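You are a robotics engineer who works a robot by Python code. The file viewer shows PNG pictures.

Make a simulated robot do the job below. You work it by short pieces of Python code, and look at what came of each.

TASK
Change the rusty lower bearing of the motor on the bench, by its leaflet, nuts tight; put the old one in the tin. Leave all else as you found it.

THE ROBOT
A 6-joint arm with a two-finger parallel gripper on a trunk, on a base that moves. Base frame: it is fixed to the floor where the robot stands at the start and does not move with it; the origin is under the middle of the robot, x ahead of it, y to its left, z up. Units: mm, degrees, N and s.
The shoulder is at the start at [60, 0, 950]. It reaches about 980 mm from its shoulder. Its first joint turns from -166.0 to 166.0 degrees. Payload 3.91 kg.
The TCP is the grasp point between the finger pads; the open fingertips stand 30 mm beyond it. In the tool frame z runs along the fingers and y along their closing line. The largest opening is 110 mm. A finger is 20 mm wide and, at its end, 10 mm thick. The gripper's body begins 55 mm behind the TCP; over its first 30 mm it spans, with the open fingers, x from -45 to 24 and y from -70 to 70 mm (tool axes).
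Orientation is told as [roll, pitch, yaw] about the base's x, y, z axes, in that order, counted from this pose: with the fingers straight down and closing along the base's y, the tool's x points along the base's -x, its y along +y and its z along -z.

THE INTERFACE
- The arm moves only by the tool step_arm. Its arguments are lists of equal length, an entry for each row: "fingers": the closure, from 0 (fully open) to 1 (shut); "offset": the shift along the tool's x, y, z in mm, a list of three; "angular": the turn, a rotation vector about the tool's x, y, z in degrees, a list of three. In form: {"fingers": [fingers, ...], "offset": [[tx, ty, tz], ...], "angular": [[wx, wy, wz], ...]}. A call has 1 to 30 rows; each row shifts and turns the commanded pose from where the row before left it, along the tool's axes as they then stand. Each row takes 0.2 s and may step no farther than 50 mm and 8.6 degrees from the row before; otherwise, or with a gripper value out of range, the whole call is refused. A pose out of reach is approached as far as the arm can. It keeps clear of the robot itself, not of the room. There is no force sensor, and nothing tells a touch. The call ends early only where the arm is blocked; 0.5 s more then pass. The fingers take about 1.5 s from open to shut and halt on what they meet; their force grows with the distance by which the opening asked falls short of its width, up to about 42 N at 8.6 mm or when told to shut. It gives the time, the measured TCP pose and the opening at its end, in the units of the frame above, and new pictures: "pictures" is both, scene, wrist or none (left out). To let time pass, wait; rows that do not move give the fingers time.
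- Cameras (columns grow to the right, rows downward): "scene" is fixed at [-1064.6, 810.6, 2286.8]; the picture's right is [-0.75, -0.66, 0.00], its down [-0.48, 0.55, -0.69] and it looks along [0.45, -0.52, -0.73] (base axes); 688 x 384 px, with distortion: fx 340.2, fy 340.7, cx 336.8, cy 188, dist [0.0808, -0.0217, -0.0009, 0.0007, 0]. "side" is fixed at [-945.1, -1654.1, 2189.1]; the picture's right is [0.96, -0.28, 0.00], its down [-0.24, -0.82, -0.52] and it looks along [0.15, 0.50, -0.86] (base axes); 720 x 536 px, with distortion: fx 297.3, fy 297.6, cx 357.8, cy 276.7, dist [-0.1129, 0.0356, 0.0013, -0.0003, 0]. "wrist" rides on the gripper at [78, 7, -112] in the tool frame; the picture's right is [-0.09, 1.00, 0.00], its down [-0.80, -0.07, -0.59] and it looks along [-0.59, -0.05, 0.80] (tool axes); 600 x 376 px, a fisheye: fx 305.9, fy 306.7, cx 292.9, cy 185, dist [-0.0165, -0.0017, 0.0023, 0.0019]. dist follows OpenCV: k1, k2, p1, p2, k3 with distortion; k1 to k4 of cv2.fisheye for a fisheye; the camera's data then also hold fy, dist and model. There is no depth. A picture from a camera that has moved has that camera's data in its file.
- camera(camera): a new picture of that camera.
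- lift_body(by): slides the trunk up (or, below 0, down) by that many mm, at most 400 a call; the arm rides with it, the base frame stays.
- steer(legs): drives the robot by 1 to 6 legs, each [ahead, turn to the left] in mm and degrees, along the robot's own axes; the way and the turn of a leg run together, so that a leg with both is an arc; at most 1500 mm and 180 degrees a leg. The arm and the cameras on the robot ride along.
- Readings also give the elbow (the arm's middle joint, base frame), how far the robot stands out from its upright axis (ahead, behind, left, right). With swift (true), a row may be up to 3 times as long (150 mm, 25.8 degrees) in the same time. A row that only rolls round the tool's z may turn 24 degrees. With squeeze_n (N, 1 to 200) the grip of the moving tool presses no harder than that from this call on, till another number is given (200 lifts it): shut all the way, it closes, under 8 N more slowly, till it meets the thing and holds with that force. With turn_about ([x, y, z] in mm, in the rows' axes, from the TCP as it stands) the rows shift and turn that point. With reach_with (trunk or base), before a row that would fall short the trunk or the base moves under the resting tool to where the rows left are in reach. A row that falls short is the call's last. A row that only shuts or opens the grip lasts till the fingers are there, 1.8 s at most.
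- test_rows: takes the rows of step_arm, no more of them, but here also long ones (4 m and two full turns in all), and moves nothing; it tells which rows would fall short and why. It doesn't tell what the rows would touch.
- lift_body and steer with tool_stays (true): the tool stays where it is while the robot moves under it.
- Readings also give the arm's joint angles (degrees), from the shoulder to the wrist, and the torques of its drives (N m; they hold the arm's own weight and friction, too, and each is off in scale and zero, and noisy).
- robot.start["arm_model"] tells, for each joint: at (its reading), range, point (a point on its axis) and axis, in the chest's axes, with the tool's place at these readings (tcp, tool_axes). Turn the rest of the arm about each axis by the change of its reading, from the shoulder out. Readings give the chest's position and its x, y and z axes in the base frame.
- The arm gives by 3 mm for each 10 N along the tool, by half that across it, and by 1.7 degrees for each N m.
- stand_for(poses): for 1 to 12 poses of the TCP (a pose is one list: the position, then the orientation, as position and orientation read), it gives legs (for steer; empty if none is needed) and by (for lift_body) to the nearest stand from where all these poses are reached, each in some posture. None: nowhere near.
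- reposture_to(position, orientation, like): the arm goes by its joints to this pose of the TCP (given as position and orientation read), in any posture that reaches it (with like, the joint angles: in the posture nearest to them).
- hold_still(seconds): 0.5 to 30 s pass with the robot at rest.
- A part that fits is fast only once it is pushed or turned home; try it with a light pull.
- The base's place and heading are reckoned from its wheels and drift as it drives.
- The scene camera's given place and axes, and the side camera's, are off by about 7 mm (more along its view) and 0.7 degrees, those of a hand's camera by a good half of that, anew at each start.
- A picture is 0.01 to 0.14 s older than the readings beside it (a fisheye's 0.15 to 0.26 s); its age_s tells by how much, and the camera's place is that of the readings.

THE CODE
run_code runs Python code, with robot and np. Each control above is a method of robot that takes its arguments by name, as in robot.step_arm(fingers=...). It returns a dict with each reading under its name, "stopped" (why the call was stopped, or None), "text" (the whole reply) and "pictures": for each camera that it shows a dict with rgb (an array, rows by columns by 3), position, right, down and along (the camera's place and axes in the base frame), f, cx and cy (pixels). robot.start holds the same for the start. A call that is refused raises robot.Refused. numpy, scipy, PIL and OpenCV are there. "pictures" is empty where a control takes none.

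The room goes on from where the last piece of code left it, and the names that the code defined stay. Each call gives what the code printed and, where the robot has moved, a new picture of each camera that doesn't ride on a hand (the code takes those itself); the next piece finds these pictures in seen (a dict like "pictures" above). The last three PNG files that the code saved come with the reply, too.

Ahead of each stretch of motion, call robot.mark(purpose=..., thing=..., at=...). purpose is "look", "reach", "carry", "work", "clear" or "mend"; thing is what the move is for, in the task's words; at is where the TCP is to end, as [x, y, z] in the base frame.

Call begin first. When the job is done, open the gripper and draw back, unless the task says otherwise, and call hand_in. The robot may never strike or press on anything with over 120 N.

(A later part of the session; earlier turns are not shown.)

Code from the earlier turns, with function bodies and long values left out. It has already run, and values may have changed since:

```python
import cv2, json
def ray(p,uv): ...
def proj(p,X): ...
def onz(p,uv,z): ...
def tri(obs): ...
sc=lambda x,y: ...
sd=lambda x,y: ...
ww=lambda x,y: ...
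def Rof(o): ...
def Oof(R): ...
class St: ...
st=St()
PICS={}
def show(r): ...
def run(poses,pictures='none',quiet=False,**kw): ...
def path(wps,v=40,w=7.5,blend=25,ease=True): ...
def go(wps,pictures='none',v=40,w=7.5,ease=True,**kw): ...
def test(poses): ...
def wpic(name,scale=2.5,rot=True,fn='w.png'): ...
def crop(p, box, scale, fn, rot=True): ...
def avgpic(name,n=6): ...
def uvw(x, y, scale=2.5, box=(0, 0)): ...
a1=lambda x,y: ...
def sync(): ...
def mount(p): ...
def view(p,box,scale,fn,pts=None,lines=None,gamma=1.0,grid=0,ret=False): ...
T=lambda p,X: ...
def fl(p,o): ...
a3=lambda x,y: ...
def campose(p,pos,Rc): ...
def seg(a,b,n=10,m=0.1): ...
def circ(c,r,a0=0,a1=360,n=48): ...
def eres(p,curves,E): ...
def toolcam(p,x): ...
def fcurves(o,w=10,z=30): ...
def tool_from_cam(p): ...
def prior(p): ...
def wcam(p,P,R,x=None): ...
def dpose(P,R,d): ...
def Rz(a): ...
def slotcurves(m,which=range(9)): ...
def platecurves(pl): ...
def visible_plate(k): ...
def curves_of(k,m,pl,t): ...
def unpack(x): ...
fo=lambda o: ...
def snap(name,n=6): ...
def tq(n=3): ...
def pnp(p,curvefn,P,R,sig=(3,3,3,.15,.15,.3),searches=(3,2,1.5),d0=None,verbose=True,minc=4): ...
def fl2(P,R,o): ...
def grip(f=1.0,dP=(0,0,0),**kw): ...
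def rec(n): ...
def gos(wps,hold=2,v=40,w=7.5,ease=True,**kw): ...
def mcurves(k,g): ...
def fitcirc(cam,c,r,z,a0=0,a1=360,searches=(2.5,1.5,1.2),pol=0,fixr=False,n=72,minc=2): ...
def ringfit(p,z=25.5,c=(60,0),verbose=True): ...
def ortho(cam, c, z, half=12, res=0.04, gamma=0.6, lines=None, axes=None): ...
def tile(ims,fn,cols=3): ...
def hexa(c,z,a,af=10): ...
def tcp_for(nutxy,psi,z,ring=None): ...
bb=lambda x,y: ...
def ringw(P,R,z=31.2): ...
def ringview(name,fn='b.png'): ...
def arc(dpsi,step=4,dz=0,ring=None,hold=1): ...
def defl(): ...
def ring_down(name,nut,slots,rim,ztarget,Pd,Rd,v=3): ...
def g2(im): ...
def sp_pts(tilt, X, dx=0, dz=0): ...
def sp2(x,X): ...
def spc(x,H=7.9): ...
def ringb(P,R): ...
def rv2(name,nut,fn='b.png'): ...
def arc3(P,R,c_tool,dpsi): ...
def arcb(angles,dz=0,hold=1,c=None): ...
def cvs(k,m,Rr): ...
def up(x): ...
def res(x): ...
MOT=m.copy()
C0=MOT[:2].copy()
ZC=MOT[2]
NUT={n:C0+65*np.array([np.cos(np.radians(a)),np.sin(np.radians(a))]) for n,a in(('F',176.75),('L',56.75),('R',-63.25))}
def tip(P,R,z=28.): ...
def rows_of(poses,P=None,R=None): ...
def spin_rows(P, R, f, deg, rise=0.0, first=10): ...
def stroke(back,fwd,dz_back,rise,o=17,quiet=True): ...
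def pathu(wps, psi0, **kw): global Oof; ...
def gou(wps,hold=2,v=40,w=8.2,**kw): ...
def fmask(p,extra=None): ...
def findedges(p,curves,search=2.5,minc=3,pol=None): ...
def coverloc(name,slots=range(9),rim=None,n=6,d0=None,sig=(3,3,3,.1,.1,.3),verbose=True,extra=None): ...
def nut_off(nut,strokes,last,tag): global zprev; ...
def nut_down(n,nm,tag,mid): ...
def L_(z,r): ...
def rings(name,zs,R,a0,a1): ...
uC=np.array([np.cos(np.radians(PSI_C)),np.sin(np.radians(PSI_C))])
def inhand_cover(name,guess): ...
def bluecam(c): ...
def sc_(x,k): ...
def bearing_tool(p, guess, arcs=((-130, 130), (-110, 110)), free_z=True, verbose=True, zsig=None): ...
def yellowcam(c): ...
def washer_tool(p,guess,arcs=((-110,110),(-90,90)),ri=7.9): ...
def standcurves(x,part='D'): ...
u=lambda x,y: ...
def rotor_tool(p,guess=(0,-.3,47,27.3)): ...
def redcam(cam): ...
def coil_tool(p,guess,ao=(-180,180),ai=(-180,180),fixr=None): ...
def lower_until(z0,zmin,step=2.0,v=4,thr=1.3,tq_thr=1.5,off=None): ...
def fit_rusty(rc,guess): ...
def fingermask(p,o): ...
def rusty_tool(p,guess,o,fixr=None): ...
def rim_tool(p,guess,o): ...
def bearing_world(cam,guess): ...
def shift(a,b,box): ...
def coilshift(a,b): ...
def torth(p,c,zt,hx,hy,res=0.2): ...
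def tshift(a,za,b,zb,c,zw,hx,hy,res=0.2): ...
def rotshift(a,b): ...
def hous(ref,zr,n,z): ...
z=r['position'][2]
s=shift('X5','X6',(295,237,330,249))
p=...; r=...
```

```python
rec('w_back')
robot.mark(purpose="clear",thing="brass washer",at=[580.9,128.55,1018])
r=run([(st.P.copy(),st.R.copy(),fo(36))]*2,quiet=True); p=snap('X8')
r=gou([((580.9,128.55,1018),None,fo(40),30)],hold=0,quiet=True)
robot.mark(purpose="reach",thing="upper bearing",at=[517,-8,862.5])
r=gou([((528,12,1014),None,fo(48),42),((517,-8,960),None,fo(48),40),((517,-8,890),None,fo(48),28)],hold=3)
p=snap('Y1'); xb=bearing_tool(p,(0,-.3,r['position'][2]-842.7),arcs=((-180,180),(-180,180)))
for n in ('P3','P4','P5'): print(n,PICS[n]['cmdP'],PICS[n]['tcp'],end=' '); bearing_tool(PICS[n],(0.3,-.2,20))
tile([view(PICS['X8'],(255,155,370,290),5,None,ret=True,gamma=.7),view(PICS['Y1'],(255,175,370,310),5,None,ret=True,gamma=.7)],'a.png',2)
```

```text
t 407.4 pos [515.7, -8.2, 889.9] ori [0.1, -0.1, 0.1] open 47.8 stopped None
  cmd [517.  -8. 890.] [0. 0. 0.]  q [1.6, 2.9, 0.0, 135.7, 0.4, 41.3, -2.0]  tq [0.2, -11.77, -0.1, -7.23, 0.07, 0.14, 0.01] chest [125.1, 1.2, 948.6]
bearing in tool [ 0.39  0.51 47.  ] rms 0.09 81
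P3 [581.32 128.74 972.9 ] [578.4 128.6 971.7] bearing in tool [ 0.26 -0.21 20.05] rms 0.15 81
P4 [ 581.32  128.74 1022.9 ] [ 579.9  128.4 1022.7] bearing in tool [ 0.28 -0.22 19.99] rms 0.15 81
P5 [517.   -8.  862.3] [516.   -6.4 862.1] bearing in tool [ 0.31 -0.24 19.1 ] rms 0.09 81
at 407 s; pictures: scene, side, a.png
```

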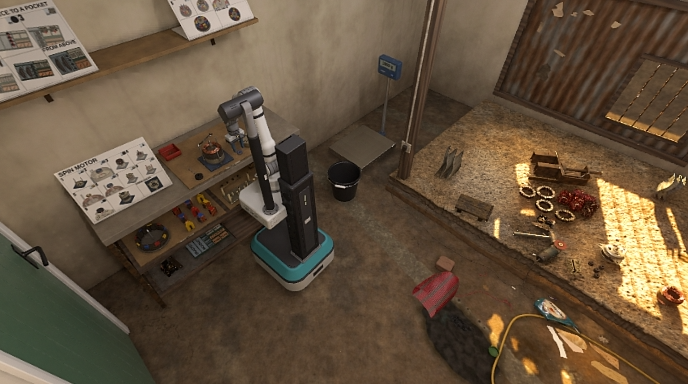

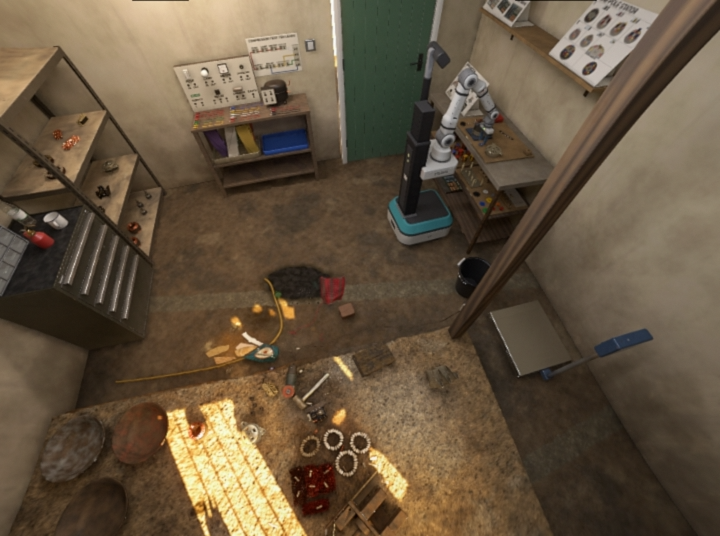

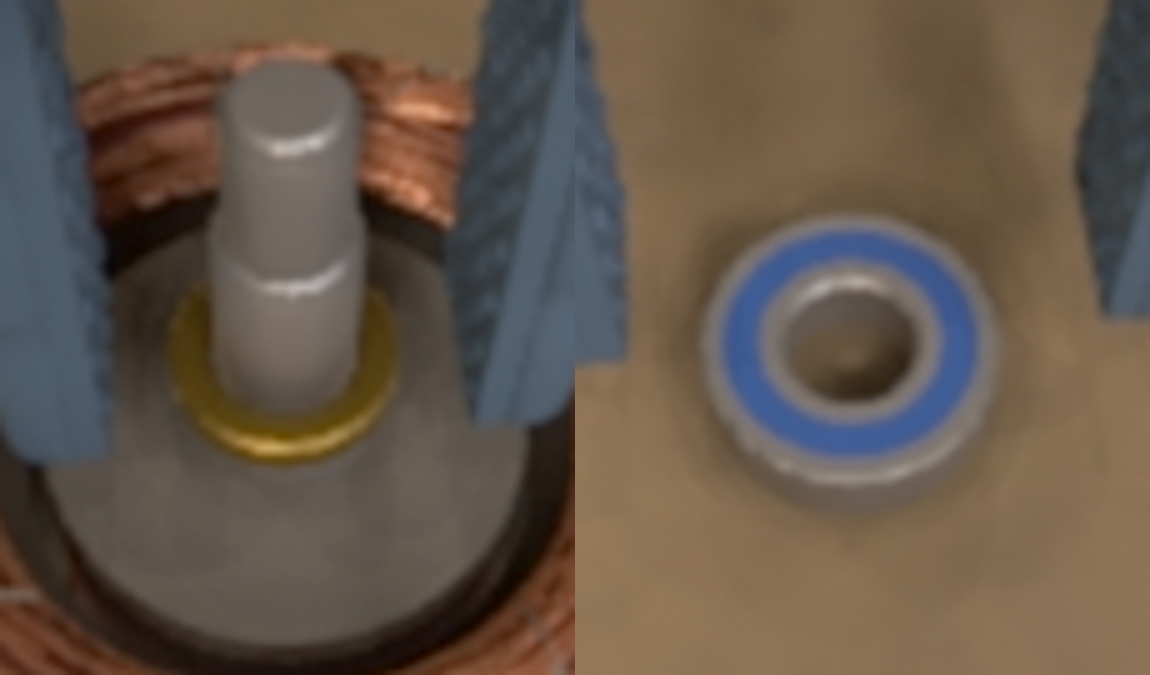

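```python
r=gou([((517,-7.4,863.3),None,fo(44),10)],hold=1,quiet=True)
r=grip(1.0); r=run([(st.P,st.R,1.0)],quiet=True); rec('ub_on2'); p=snap('Y2'); xb=bearing_tool(p,(0.3,-.2,20.3))
if 32.5<r['opening']<35:
    robot.mark(purpose="carry",thing="upper bearing",at=[581,128.6,972.5])
    r=gou([((517,-7.4,900),None,1.0,20),((522,4,1018),None,1.0,42),((575,116,1026),None,1.0,40),((581.0,128.6,1018),None,1.0,10)],hold=3)
    p=snap('Y3'); xb=bearing_tool(p,(0.3,-.2,20.3)); z=r['position'][2]
    hous('P3',972.3,'Y3',z); hous('P4',1022.8,'Y3',z); hous('X4',1016.7,'Y3',z)
    print('collar',tshift('P4',1022.8,'Y3',z,(9,-.3),940,4,9,0.1))
    tile([view(PICS[n],(260,180,365,295),6.5,None,ret=True,gamma=.7) for n in ('P4','Y3')],'a.png',2)
```

```text
t 409.7 pos [516.6, -5.5, 862.7] ori [0.2, 0.0, 0.1] open 33.8 stopped None
  cmd [517.   -7.4 863.3] [0. 0. 0.]  q [1.4, 6.3, 0.0, 137.3, 0.4, 36.3, -1.9]  tq [0.14, -12.24, 0.01, -6.6, 0.09, -0.05, 0.02] chest [125.1, 1.2, 948.7]
bearing in tool [ 0.47 -0.2  19.82] rms 0.11 81
t 412.9 pos [578.7, 129.3, 1018.8] ori [0.1, 0.0, 0.1] open 33.8 stopped None
  cmd [ 581.   128.6 1018. ] [0. 0. 0.]  q [-18.0, 3.7, 0.0, 111.5, 0.2, 64.7, 17.8]  tq [0.71, -14.4, -0.24, -9.17, 0.04, 0.08, 0.0] chest [125.1, 1.2, 948.6]
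bearing in tool [ 0.45 -0.21 19.81] rms 0.14 81
Y3 foot (array([-0.43, -0.83], dtype=float32), 0.949) top (array([-1.36, -0.32], dtype=float32), 0.896) coil (array([-0.26, -0.61], dtype=float32), 0.952)
Y3 foot (array([-0.18, -0.9 ], dtype=float32), 0.966) top (array([-0.86, -0.6 ], dtype=float32), 0.944) coil (array([-1.15, -1.19], dtype=float32), 0.949)
Y3 foot (array([-0.36, -0.8 ], dtype=float32), 0.97) top (array([-0.81, -0.61], dtype=float32), 0.989) coil (array([-1.  , -0.63], dtype=float32), 0.968)
Traceback (most recent call last):
  File "code142", line 8, in <module>
    print('collar',tshift('P4',1022.8,'Y3',z,(9,-.3),940,4,9,0.1))
                   ~~~~~~^^^^^^^^^^^^^^^^^^^^^^^^^^^^^^^^^^^^^^^^
  File "code127", line 8, in tshift
    cc,w=cv2.findTransformECC(A,Bm,w,cv2.MOTION_TRANSLATION,(3,200,1e-6),None,5)
         ~~~~~~~~~~~~~~~~~~~~^^^^^^^^^^^^^^^^^^^^^^^^^^^^^^^^^^^^^^^^^^^^^^^^^^^
cv2.error: OpenCV(4.12.0) /io/opencv/modules/video/src/ecc.cpp:589: error: (-7:Iterations do not converge) The algorithm stopped before its convergence. The correlation is going to be minimized. Images may be uncorrelated or non-overlapped in function 'findTransformECC'
at 413 s; pictures: scene, side
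```

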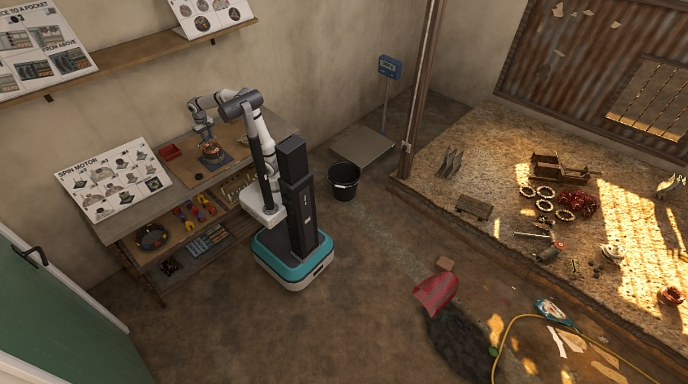

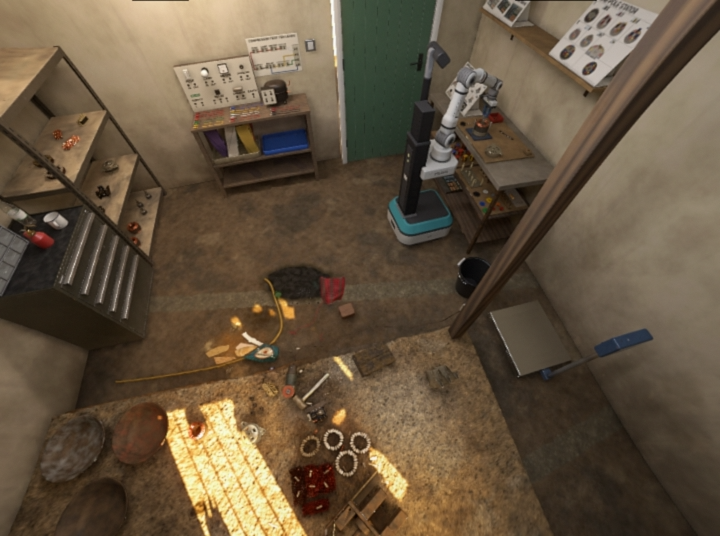

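```python
robot.mark(purpose="work",thing="upper bearing",at=[581.5,128.1,972.3])
r=gou([((581.5,128.1,1014),None,1.0,4),((581.5,128.1,995),None,1.0,6)],hold=2); p=snap('Y4'); z=r['position'][2]
hous('P3',972.3,'Y4',z); hous('X5',995.7,'Y4',z); xb=bearing_tool(p,(0.3,-.2,20))
print('shaft top vs X5',shift('X5','Y4',(303,205,324,224)))
tile([view(PICS[n],(260,170,365,285),6.5,None,ret=True,gamma=.7) for n in ('X5','Y4')],'a.png',2)
```

```text
t 414.6 pos [580.7, 128.9, 994.9] ori [0.1, 0.0, 0.1] open 33.8 stopped None
  cmd [581.5 128.1 995. ] [0. 0. 0.]  q [-17.9, 5.0, 0.0, 113.8, 0.2, 61.1, 17.6]  tq [0.44, -14.34, -0.31, -8.79, 0.02, 0.13, 0.06] chest [125.2, 1.2, 948.6]
Y4 foot (array([0.61, 0.13], dtype=float32), 0.896) top (array([-0.06,  0.58], dtype=float32), 0.954) coil (array([0.93, 0.32], dtype=float32), 0.961)
Y4 foot (array([ 0.62, -0.22], dtype=float32), 0.951) top (array([0.89, 0.3 ], dtype=float32), 0.976) coil (array([1.42, 0.25], dtype=float32), 0.972)
bearing in tool [ 0.45 -0.22 19.86] rms 0.17 81
shaft top vs X5 (array([-0.24,  2.38], dtype=float32), 0.867)
at 415 s; pictures: scene, side, a.png
```

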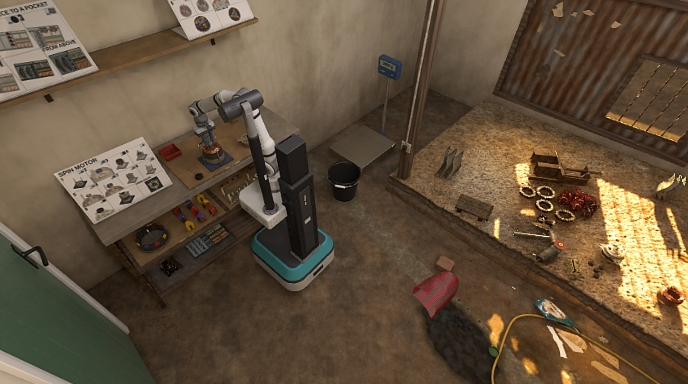

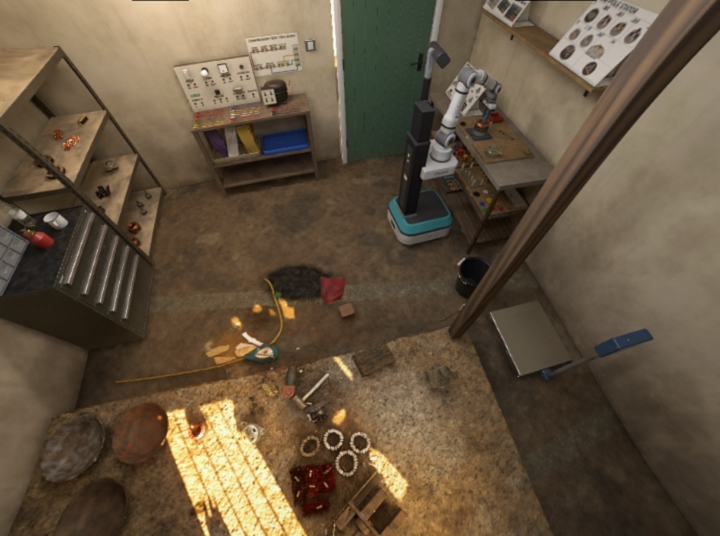

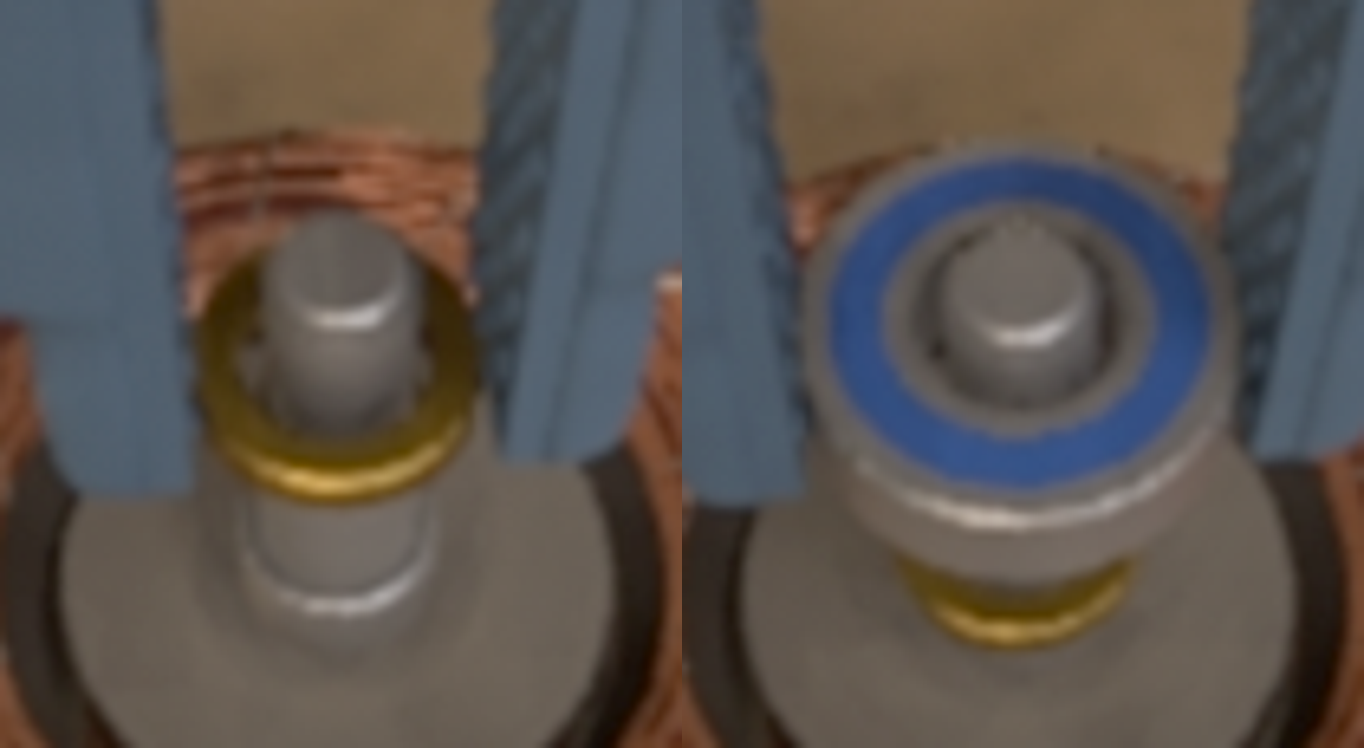

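```python
r=gou([((581.0,128.25,993),None,1.0,2),((581.0,128.25,986),None,1.0,3)],hold=2); p=snap('Y5'); xb=bearing_tool(p,(0.3,-.2,20))
if r['position'][2]<987.8:
    r=gou([((581.0,128.25,975),None,1.0,5),((581.0,128.25,968.5),None,1.0,2.5)],hold=2); p=snap('Y6'); xb=bearing_tool(p,(0.3,-.2,20))
    print('shaft top vs P3',shift('P3','Y6',(302,168,323,196)),'coil',shift('P3','Y6',(260,280,370,312)))
    tile([view(PICS[n],(255,155,370,290),6,None,ret=True,gamma=.7) for n in ('P3','Y6')],'a.png',2)
```

```text
t 416.1 pos [580.2, 129.9, 986.8] ori [0.1, 0.0, 0.1] open 33.8 stopped None
  cmd [581.   128.25 986.  ] [0. 0. 0.]  q [-18.0, 5.5, 0.0, 114.7, 0.2, 59.7, 17.8]  tq [0.4, -14.47, -0.28, -9.13, 0.17, 0.08, -0.01] chest [125.1, 1.2, 948.6]
bearing in tool [ 0.41 -0.22 19.92] rms 0.16 81
t 417.8 pos [579.4, 129.4, 971.4] ori [0.2, -0.1, 0.1] open 33.8 stopped None
  cmd [581.   128.25 968.5 ] [0. 0. 0.]  q [-17.9, 6.4, 0.0, 115.9, 0.2, 57.5, 17.7]  tq [0.16, -10.76, -0.26, -5.94, -0.02, -0.07, 0.05] chest [124.7, 1.1, 948.7]
bearing in tool [ 0.46 -0.21 19.77] rms 0.17 81
shaft top vs P3 (array([-0.8 , -0.21], dtype=float32), 0.918) coil (array([0.07, 0.74], dtype=float32), 0.983)
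at 418 s; pictures: scene, side, a.png
```

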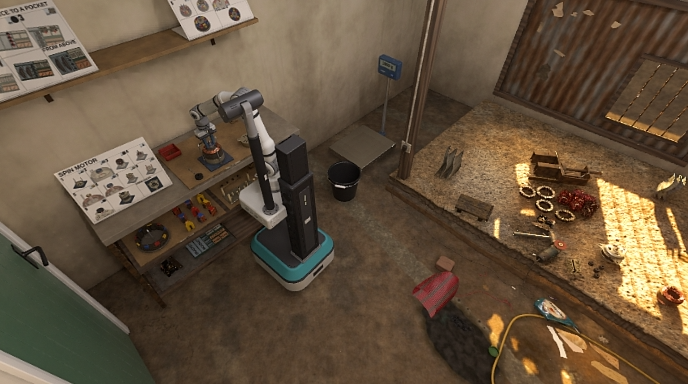

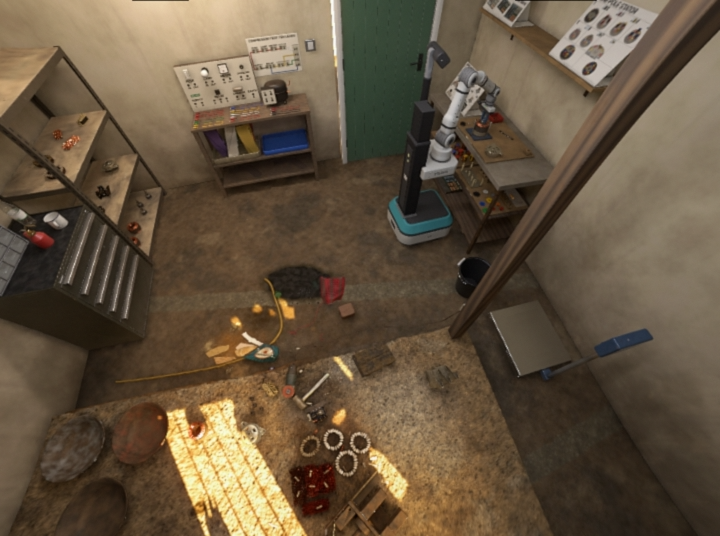

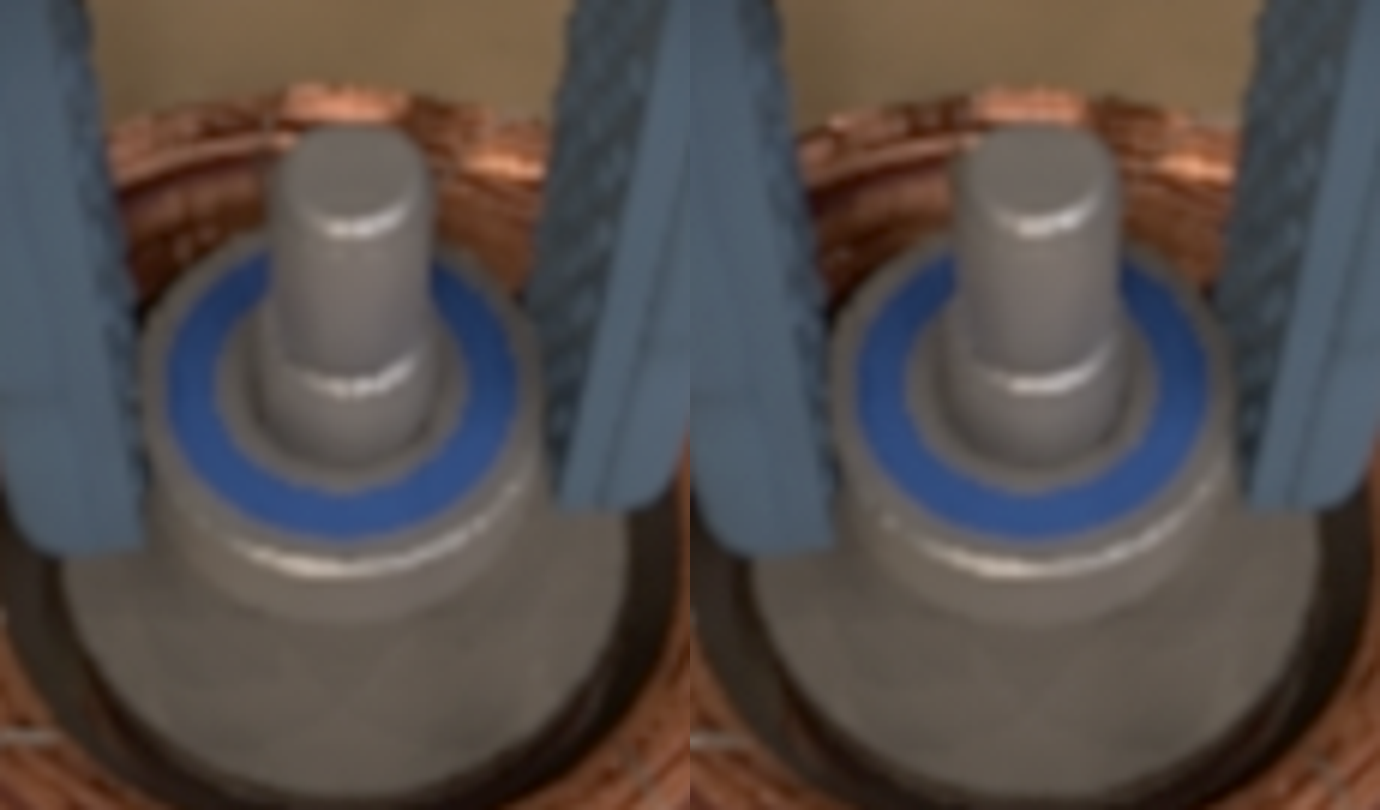

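```python
rec('ub_back')
robot.mark(purpose="clear",thing="upper bearing",at=[581,128.25,1018])
Pn=np.array([581.0,128.25,971.2])
r=run([(Pn,st.R.copy(),1.0)]+[(Pn,st.R.copy(),fo(46))]*2,quiet=True); p=snap('Y7'); bearing_tool(p,(0.3,-.2,20))
r=gou([((581,128.25,1018),None,fo(50),30)],hold=0,quiet=True)
Pd=np.array([561.4,-134.37])+7*np.array(uC[:2]); print(Pd,uC)
robot.mark(purpose="reach",thing="cover",at=[561.0,-133.5,865.8])
r=gou([((572,0,1015),(0,0,-32),0.0,45),((Pd[0],Pd[1]+12,965),(0,0,-60),0.0,42),((Pd[0],Pd[1],915),(0,0,-63.25),0.0,25)],hold=3)
p=snap('Z1')
view(p,(0,0,600,376),2,'a.png',gamma=.7)
for n in ['O4','O5','O6','O7','O8','O9','O10','O11','O12']: print(n,PICS[n]['cmdP'],PICS[n]['tcp'])
```

```text
bearing in tool [ 0.37  0.03 18.11] rms 0.12 81
[ 564.55 -140.62] [ 0.45 -0.89]
t 422.6 pos [563.5, -141.2, 915.3] ori [0.0, -0.1, -62.9] open 109.6 stopped None
  cmd [ 564.55 -140.62  915.  ] [  0.     0.   -63.25]  q [20.3, 9.3, 0.0, 122.4, -0.1, 48.1, 42.8]  tq [-0.08, -15.59, -0.33, -7.57, 0.03, 0.06, 0.03] chest [125.2, 1.2, 948.6]
O4 [591.99 106.91 954.7 ] [590.9 104.8 954.3]
O5 [593.61 103.69 955.2 ] [592.8 101.9 954.7]
O6 [587.94 114.94 954.9 ] [585.8 115.7 954.8]
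O7 [587.94 114.94 954.9 ] [585.8 115.7 954.8]
O8 [589.24 113.54 958.9 ] [587.4 113.1 957.1]
O9 [589.24 113.54 967.9 ] [588.  113.9 968.5]
O10 [ 589.24  113.54 1035.9 ] [ 588.5  113.5 1035.9]
O11 [ 561.4  -134.37  866.5 ] [ 560.9 -132.9  867.3]
O12 [ 561.4  -134.37  865.8 ] [ 559.8 -134.5  865.5]
at 423 s; pictures: scene, side, a.png
```

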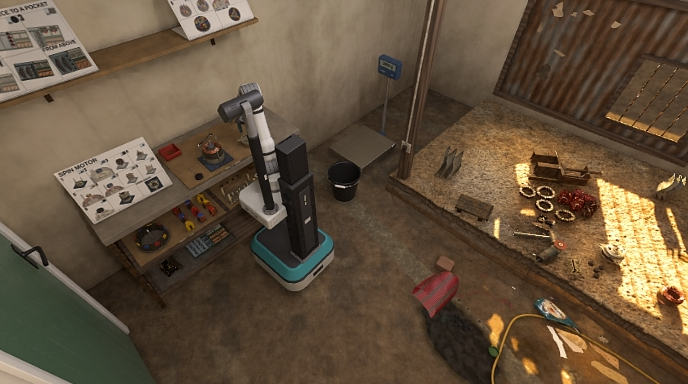

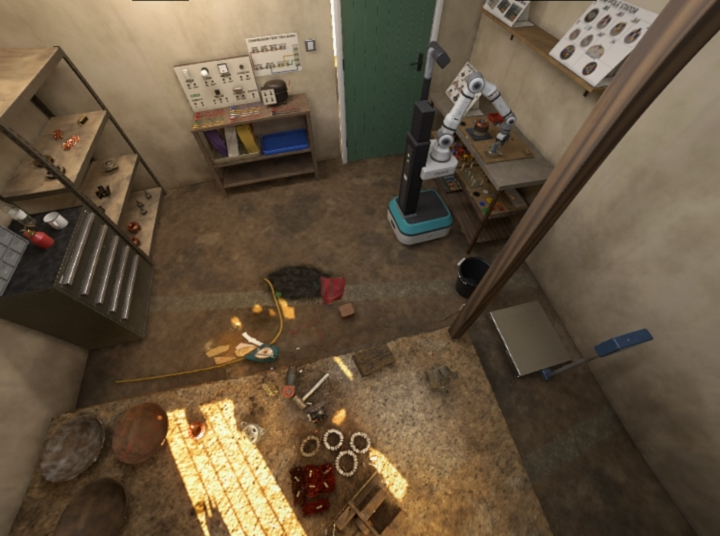

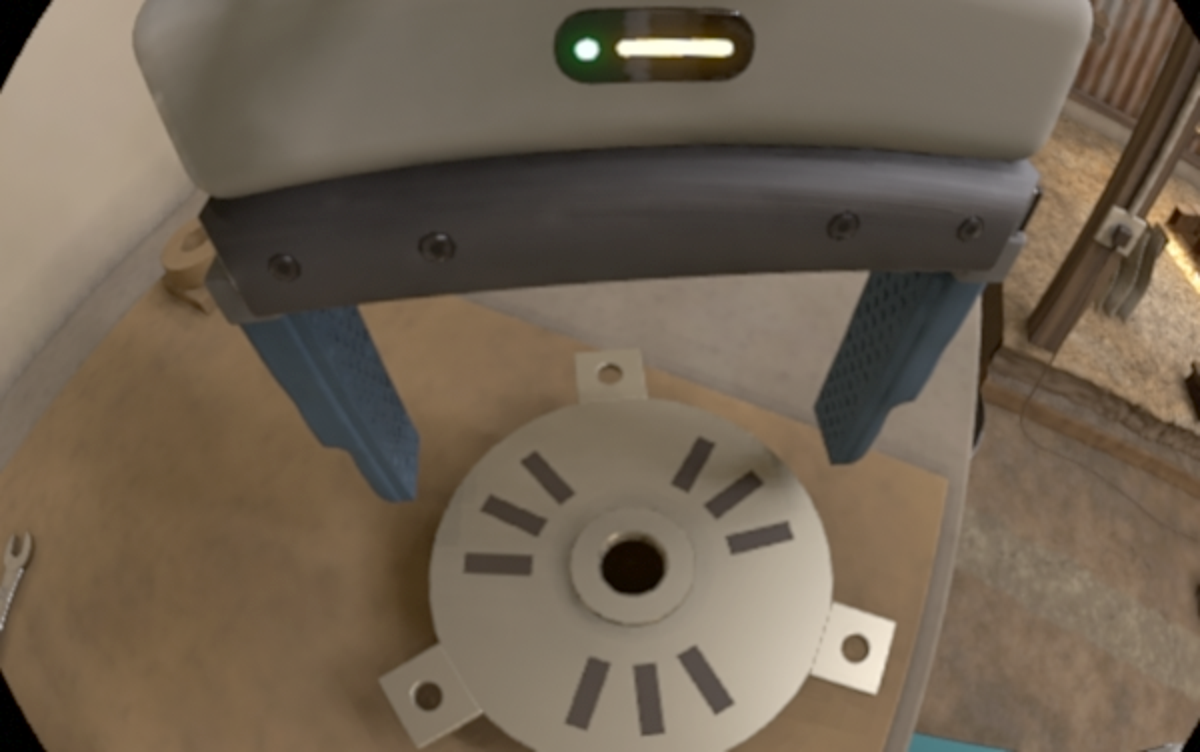

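```python
print(PICS['Y7']['tcp'],PICS['Y6']['tcp'])
def cover_in(name,c_tool,yaw,new=True):
    Rg=Rof((0,0,yaw)); Pg=np.r_[C0,ZC]-Rg@np.array(c_tool)
    p=snap(name,6) if new else PICS[name]; p['mask']=fmask(p)
    Pd,Rd=pnp(p,slotcurves(MOT),Pg,Rg,sig=(5,5,5,2,2,2),verbose=False)
    c=Rd.T@(np.r_[C0,ZC]-Pd); print(name,'cover in hand',c.round(2),Oof(Rd).round(2),'open',p['opening']); p['cP']=Pd;p['cR']=Rd; return c,Pd,Rd
c,Pc,Rc=cover_in('Z1',(26,-0.5,46.3),-64,new=False)
view(wcam(PICS['Z1'],Pc,Rc),(180,160,460,376),4,'a.png',lines=slotcurves(MOT)+[circ([*C0,ZC-.5],55.38)]+[circ([*NUT[k][:2],ZC],3.5) for k in 'FLR'],gamma=.8)
```

```text
[578.7 129.3 971.3] [579.4 129.4 971.4]
Z1 cover in hand [25.26 -0.48 46.33] [  0.15  -0.35 -63.99] open 109.6
at 423 s; pictures: a.png
```

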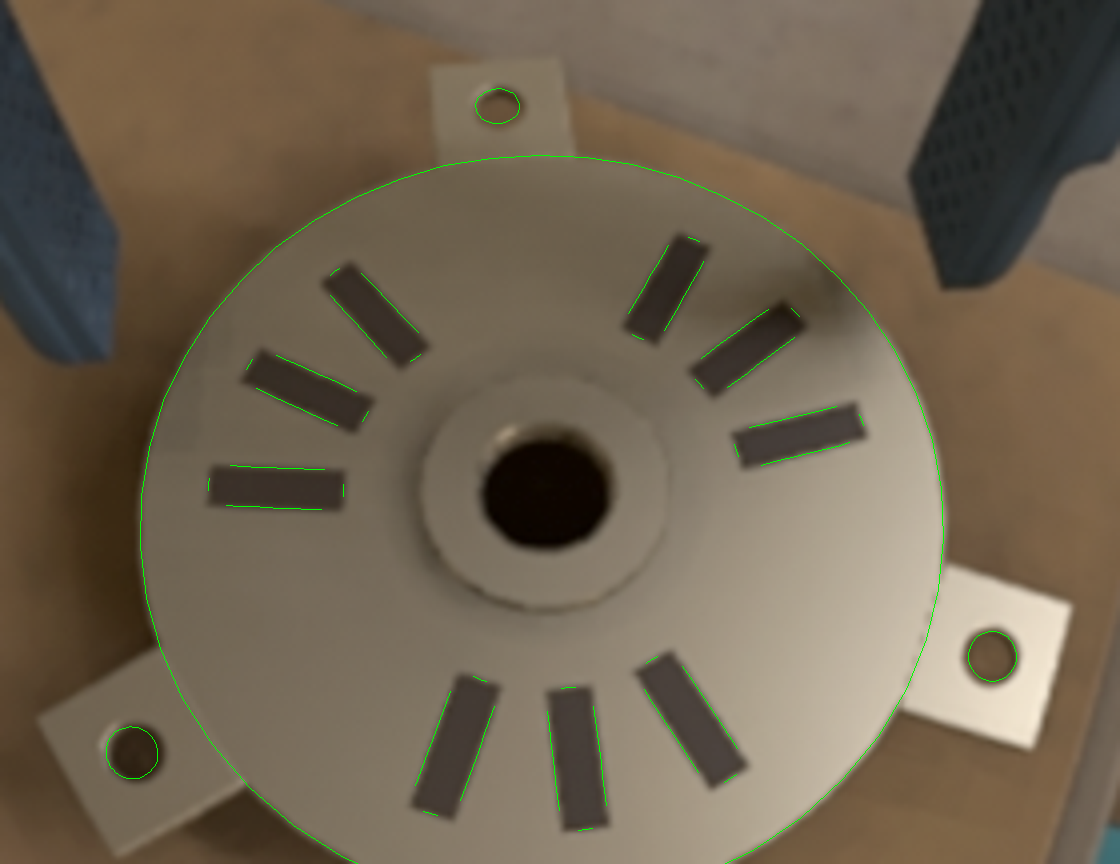

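```python
print('coil',shift('Y6','Y7',(260,280,370,312)),'shaft',shift('Y6','Y7',(302,168,323,196)),'bearing',shift('Y6','Y7',(290,230,335,255)),'studR',shift('Y6','Y7',(395,138,420,175)),'studF',shift('Y6','Y7',(305,340,330,376)))
print('vs P2',PICS['P2']['cmdP'],PICS['P2']['tcp'])
tile([view(PICS[n],(255,155,370,320),5,None,ret=True,gamma=.7) for n in ('Y6','Y7')],'a.png',2)
```

```text
Traceback (most recent call last):
  File "code147", line 1, in <module>
    print('coil',shift('Y6','Y7',(260,280,370,312)),'shaft',shift('Y6','Y7',(302,168,323,196)),'bearing',shift('Y6','Y7',(290,230,335,255)),'studR',shift('Y6','Y7',(395,138,420,175)),'studF',shift('Y6','Y7',(305,340,330,376)))
                                                                                                                                                    ~~~~~^^^^^^^^^^^^^^^^^^^^^^^^^^^^^
  File "code120", line 7, in shift
    cc,w=cv2.findTransformECC(f(a),f(b),w,cv2.MOTION_TRANSLATION,(3,100,1e-6),None,1); return w[:,2].round(2),round(cc,3)
         ~~~~~~~~~~~~~~~~~~~~^^^^^^^^^^^^^^^^^^^^^^^^^^^^^^^^^^^^^^^^^^^^^^^^^^^^^^^^
cv2.error: OpenCV(4.12.0) /io/opencv/modules/video/src/ecc.cpp:589: error: (-7:Iterations do not converge) The algorithm stopped before its convergence. The correlation is going to be minimized. Images may be uncorrelated or non-overlapped in function 'findTransformECC'
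at 423 s; pictures: none, as the robot has not moved
```

```python
_shift,_tshift=shift,tshift
def shift(*a):
    try: return _shift(*a)
    except cv2.error: return (np.array([np.nan,np.nan]),0)
def tshift(*a):
    try: return _tshift(*a)
    except cv2.error: return (np.array([np.nan,np.nan]),0)
print('coil',shift('Y6','Y7',(260,280,370,312)),'shaft',shift('Y6','Y7',(302,168,323,196)),'bearing',shift('Y6','Y7',(290,230,335,255)),'studF',shift('Y6','Y7',(305,340,330,376)))
tile([view(PICS[n],(190,130,430,376),3,None,ret=True,gamma=.7) for n in ('Y6','Y7')],'a.png',2)
```

```text
coil (array([-0.23, -0.91], dtype=float32), 0.984) shaft (array([-0.97, -2.13], dtype=float32), 0.848) bearing (array([-0.35, -1.64], dtype=float32), 0.967) studF (array([-0.29, -0.43], dtype=float32), 0.975)
at 423 s; pictures: a.png
```

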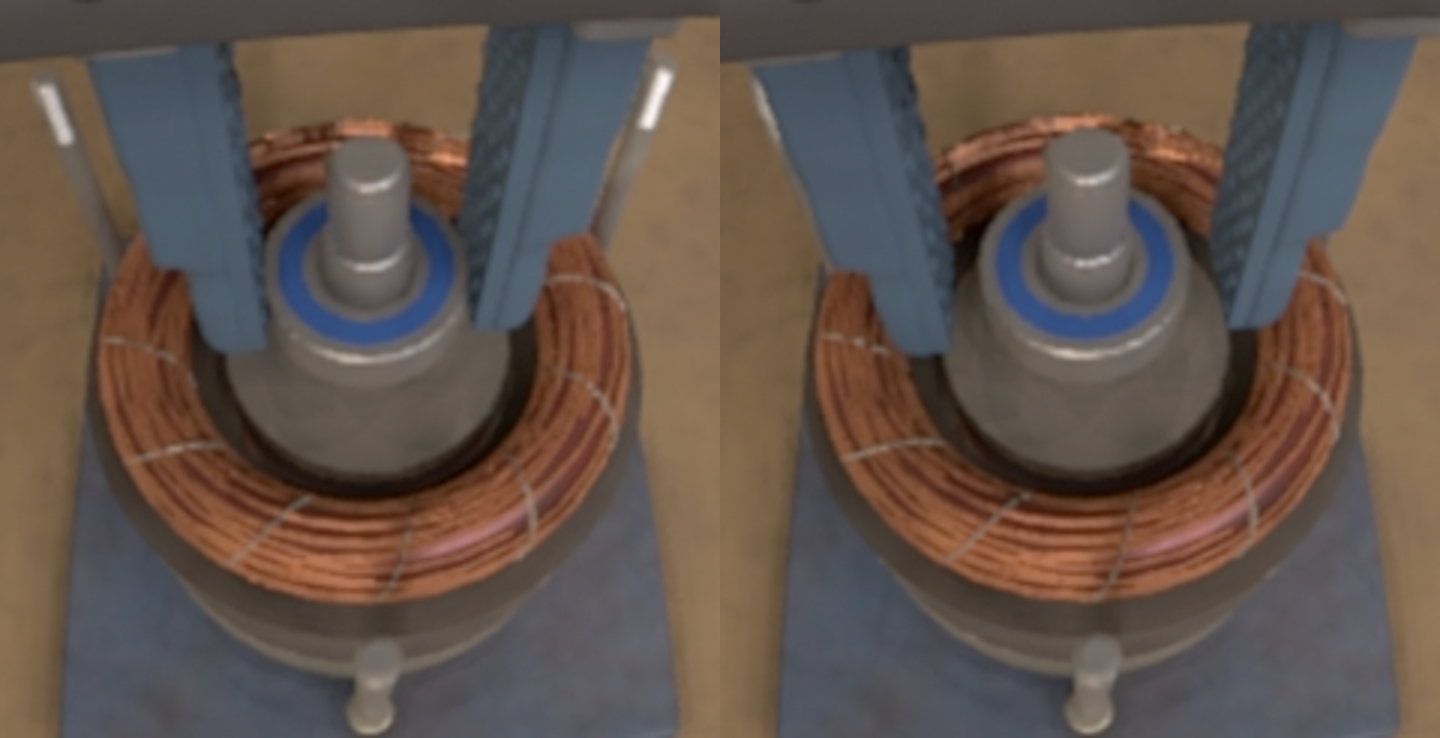

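```python
uc=np.array(uC[:2]); vc=np.array([np.cos(np.radians(26.75)),np.sin(np.radians(26.75))])
P1=st.P[:2]+vc*(-0.48+0.35)
r=gou([((*P1,895),None,0.0,14),((*P1,867.0),None,0.0,9)],hold=2)
c,Pc,Rc=cover_in('Z2',(25.3,-0.4,-1.6),-64)
if abs(c[1]+0.35)<1.0 and abs(c[2]+1.6)<1.5:
    P2=P1-uc*(c[0]-17.6)+vc*(c[1]+0.35)
    r=gou([((*P2,867.0),None,0.0,3)],hold=2)
    c,Pc,Rc=cover_in('Z3',(17.7,-0.4,-1.6),-64)
```

```text
t 424.3 pos [563.9, -140.7, 866.7] ori [0.0, -0.1, -62.9] open 109.6 stopped None
  cmd [ 564.43 -140.68  867.  ] [  0.     0.   -63.25]  q [20.3, 14.2, 0.0, 125.3, -0.1, 40.4, 42.8]  tq [0.29, -17.06, -0.47, -7.19, 0.0, 0.04, 0.09] chest [125.1, 1.2, 948.6]
Z2 cover in hand [25.1  -0.74 -1.74] [  0.12  -0.2  -63.95] open 109.6
t 425.6 pos [560.0, -133.7, 868.3] ori [0.0, -0.2, -62.9] open 109.6 stopped None
  cmd [ 560.71 -134.15  867.  ] [  0.     0.   -63.25]  q [19.6, 13.4, 0.0, 126.3, -0.1, 40.2, 43.5]  tq [0.88, -15.2, -0.12, -6.68, -0.01, 0.24, -0.02] chest [125.2, 1.2, 948.6]
Z3 cover in hand [17.93 -0.4  -1.27] [  0.21  -0.28 -64.01] open 109.6
at 426 s; pictures: scene, side
```

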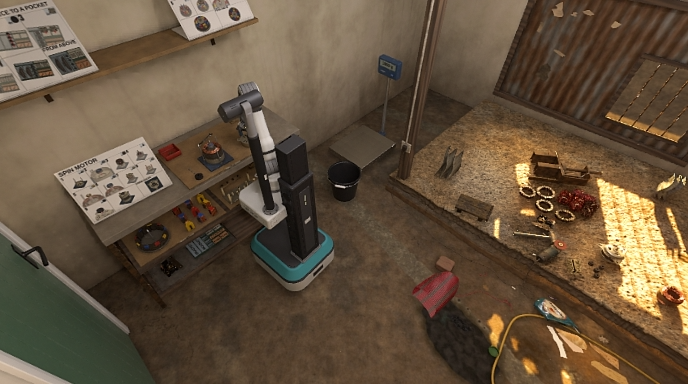

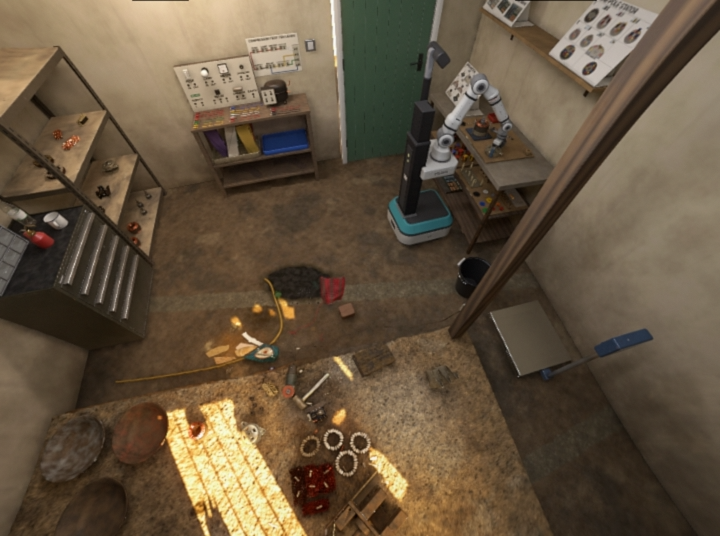

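```python
r=grip(1.0,dP=(*(-uc*0.5),0)); r=run([(st.P,st.R,1.0)]*2,quiet=True); rec('cover_on2')
c,Pc,Rc=cover_in('Z4',(17.9,-0.4,-1.3),-64)
robot.mark(purpose="carry",thing="cover",at=[589.2,113.5,955])
r=gou([((st.P[0],st.P[1],880),None,1.0,5)],hold=2)
c,Pc,Rc=cover_in('Z5',(17.9,-0.4,-1.3),-64)
for n,g in (('O7',(17.9,-.5,-1.6)),('O8',(17.9,-.5,-1.6)),('O9',(17.9,-.5,-1.6)),('O10',(17.9,-.5,-1.6)),('O11',(18.3,-.5,-2))): cover_in(n,g,-63.6,new=False)
```

```text
t 426.5 pos [559.7, -132.6, 866.8] ori [-0.1, -0.2, -63.1] open 109.6 stopped None
  cmd [ 560.48 -133.71  867.  ] [  0.     0.   -63.25]  q [19.5, 13.4, 0.0, 126.4, -0.2, 40.1, 43.7]  tq [0.4, -16.45, -0.03, -6.76, 0.33, -0.11, 0.04] chest [125.1, 1.2, 948.6]
Z4 cover in hand [17.46 -0.54 -1.59] [  0.1  -0.3 -64.4] open 109.6
t 428.3 pos [560.1, -133.6, 881.0] ori [-0.1, 0.1, -63.1] open 109.3 stopped None
  cmd [ 560.48 -133.71  880.  ] [  0.     0.   -63.25]  q [19.6, 12.1, 0.0, 125.4, -0.1, 42.6, 43.5]  tq [0.71, -17.35, 0.11, -9.03, 0.2, 0.22, 0.0] chest [125.5, 1.1, 948.6]
Z5 cover in hand [17.55 -0.51 -1.58] [  0.1   -0.23 -64.49] open 109.3
O7 cover in hand [17.39 -0.62 -1.69] [  0.06  -0.27 -62.99] open 109.8
O8 cover in hand [17.94 -0.5  -1.66] [  0.11  -0.3  -63.59] open 109.5
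O9 cover in hand [17.95 -0.51 -1.64] [  0.09  -0.27 -63.6 ] open 109.5
O10 cover in hand [17.99 -0.49 -1.69] [  0.09  -0.29 -63.63] open 109.2
O11 cover in hand [18.29 -0.45 -1.58] [  0.15  -0.19 -63.97] open 109.3
at 428 s; pictures: scene, side
```

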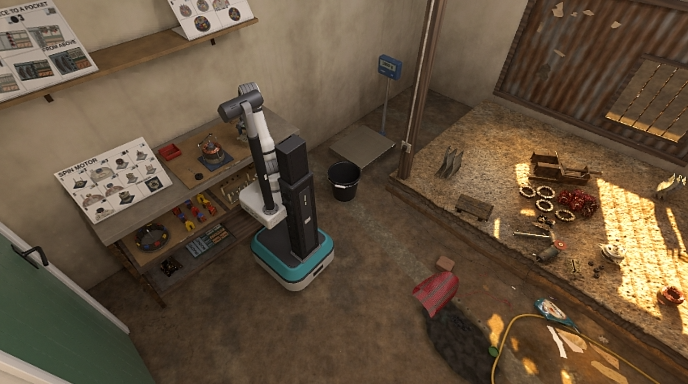

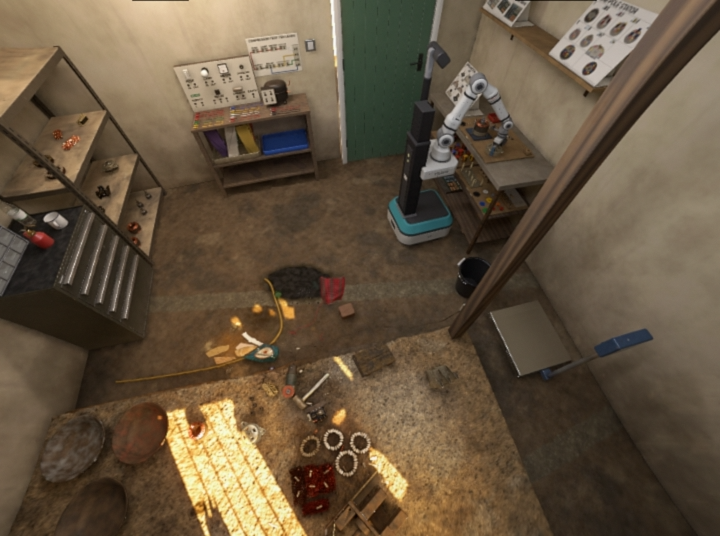

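```python
r=gou([((560.5,-133.7,930),None,1.0,18),((564,-100,1020),None,1.0,32),((572,-20,1036),(0,0,-64.0),1.0,34),((587.5,103,1034),(0,0,-64.6),1.0,32),((588.6,113.2,1022),(0,0,-64.6),1.0,12),((588.6,113.2,984),(0,0,-64.6),1.0,12)],hold=3)
c,Pc,Rc=cover_in('Z6',(17.6,-0.5,-1.6),-64.5)
tile([view(PICS[n],(0,100,600,376),2,None,ret=True,gamma=.7) for n in ('O9','Z6')],'a.png',1)
```

```text
t 432.6 pos [587.8, 113.8, 984.2] ori [-0.1, 0.0, -64.3] open 109.3 stopped None
  cmd [588.6 113.2 984. ] [  0.    0.  -64.6]  q [-15.7, 6.1, 0.0, 114.4, 0.0, 59.6, 79.9]  tq [0.31, -16.96, -0.35, -10.59, 0.16, 0.07, 0.02] chest [125.3, 1.3, 948.6]
Z6 cover in hand [17.56 -0.51 -1.62] [  0.1   -0.21 -64.5 ] open 109.3
at 433 s; pictures: scene, side, a.png
```

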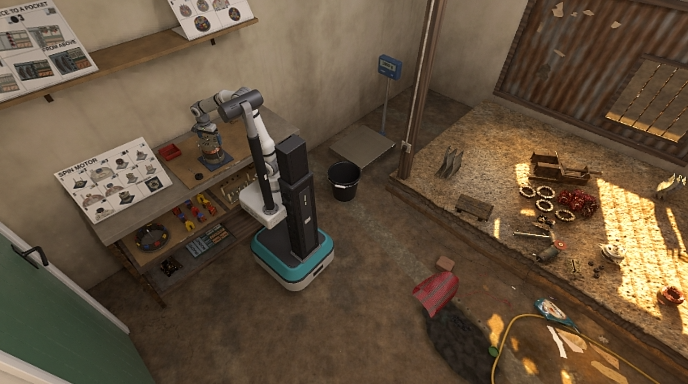

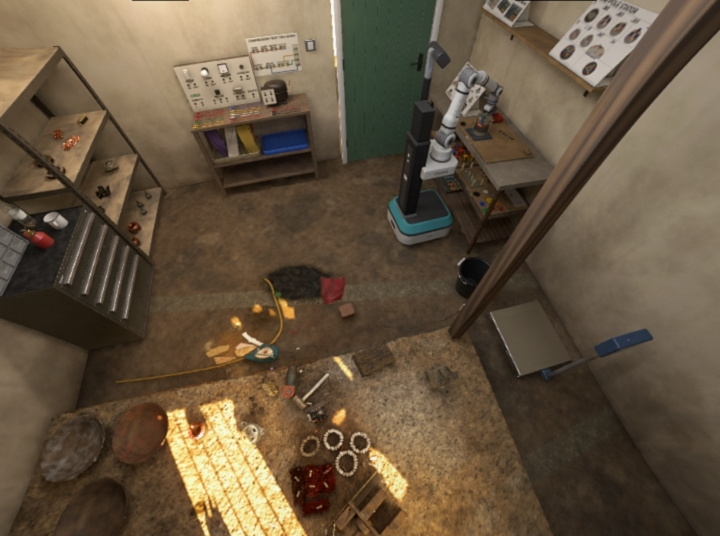

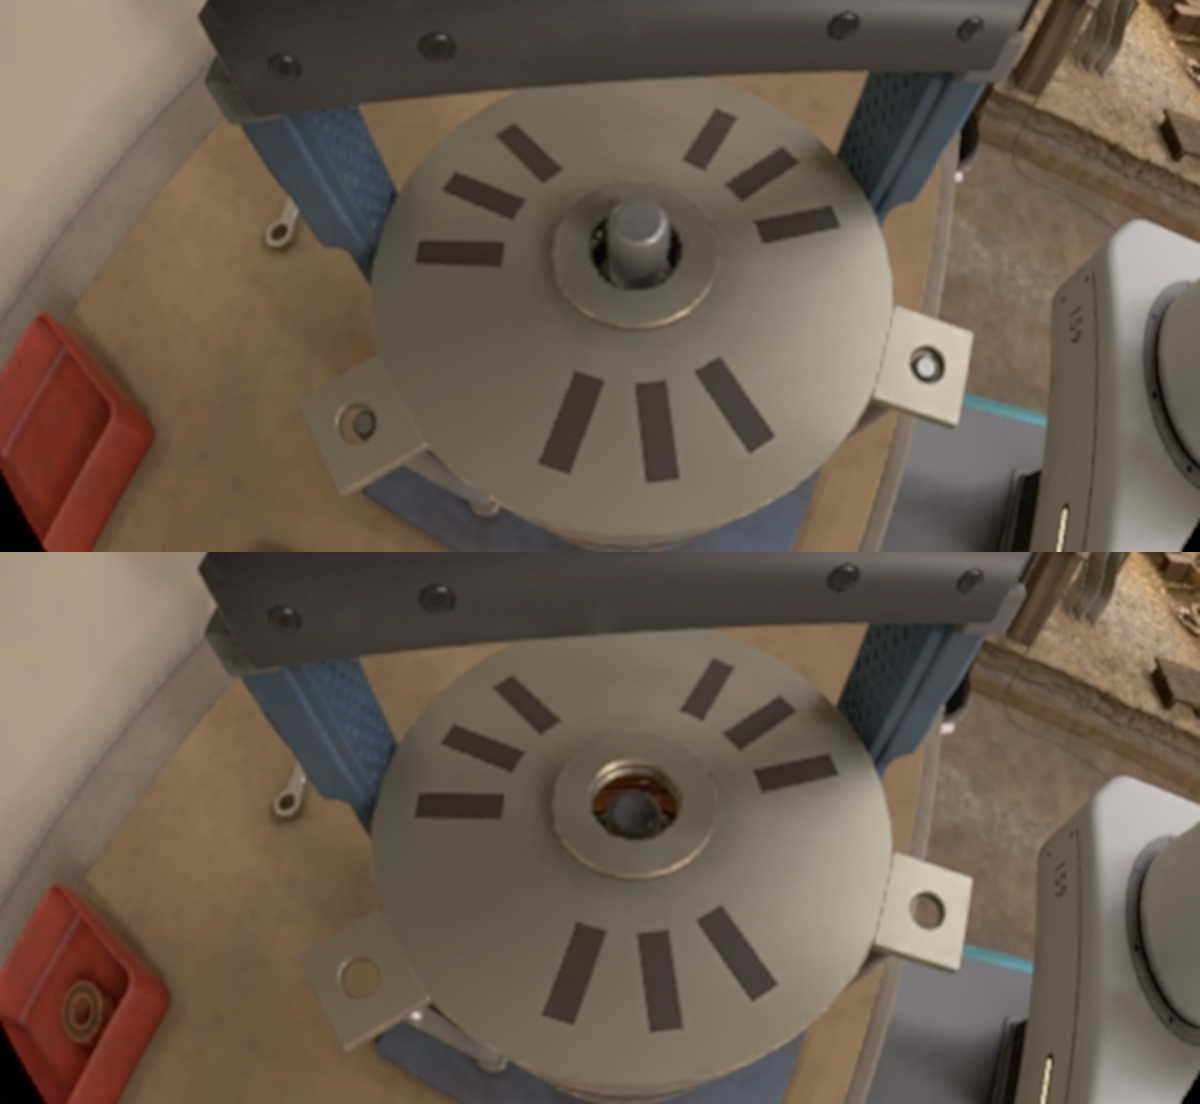

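```python
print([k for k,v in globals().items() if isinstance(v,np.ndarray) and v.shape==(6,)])
def shaft_in_cover(name,ztcp):
    p=PICS[name]; cam=wcam(p,p['cP'],p['cR']); cam.pop('mask',None); cam.pop('_f',None)
    dz=ztcp-p['cP'][2]   # cover lifted by dz above nominal
    x,rms,E=fitcirc(cam,C0,5.4,979.0-dz,0,360,searches=(3,2,1.2),n=40); print(name,'dz',round(dz,1),'shaft-C0',(x[:2]-C0).round(2),'r',round(x[2],2),round(rms,2)); return cam,x,dz
ims=[]
for n,z in (('O9',968.3),('Z6',984.2)):
    cam,x,dz=shaft_in_cover(n,z)
    ims.append(view(cam,(285,195,350,260),10,None,ret=True,gamma=.6,lines=[circ([*C0,979-dz],5.4)]))
    ims.append(view(cam,(155,285,265,376),6,None,ret=True,gamma=.6,lines=[circ([*NUT['L'][:2],967.7-dz],2.1),circ([*NUT['L'][:2],846-dz],5.5),circ([*NUT['L'][:2],940-dz],3),circ([*NUT['L'][:2],900-dz],3)]))
tile(ims,'a.png',2)
```

```text
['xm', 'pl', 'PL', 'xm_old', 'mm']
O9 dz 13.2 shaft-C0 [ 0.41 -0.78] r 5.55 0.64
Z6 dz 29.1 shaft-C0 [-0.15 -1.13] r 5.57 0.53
at 433 s; pictures: a.png
```

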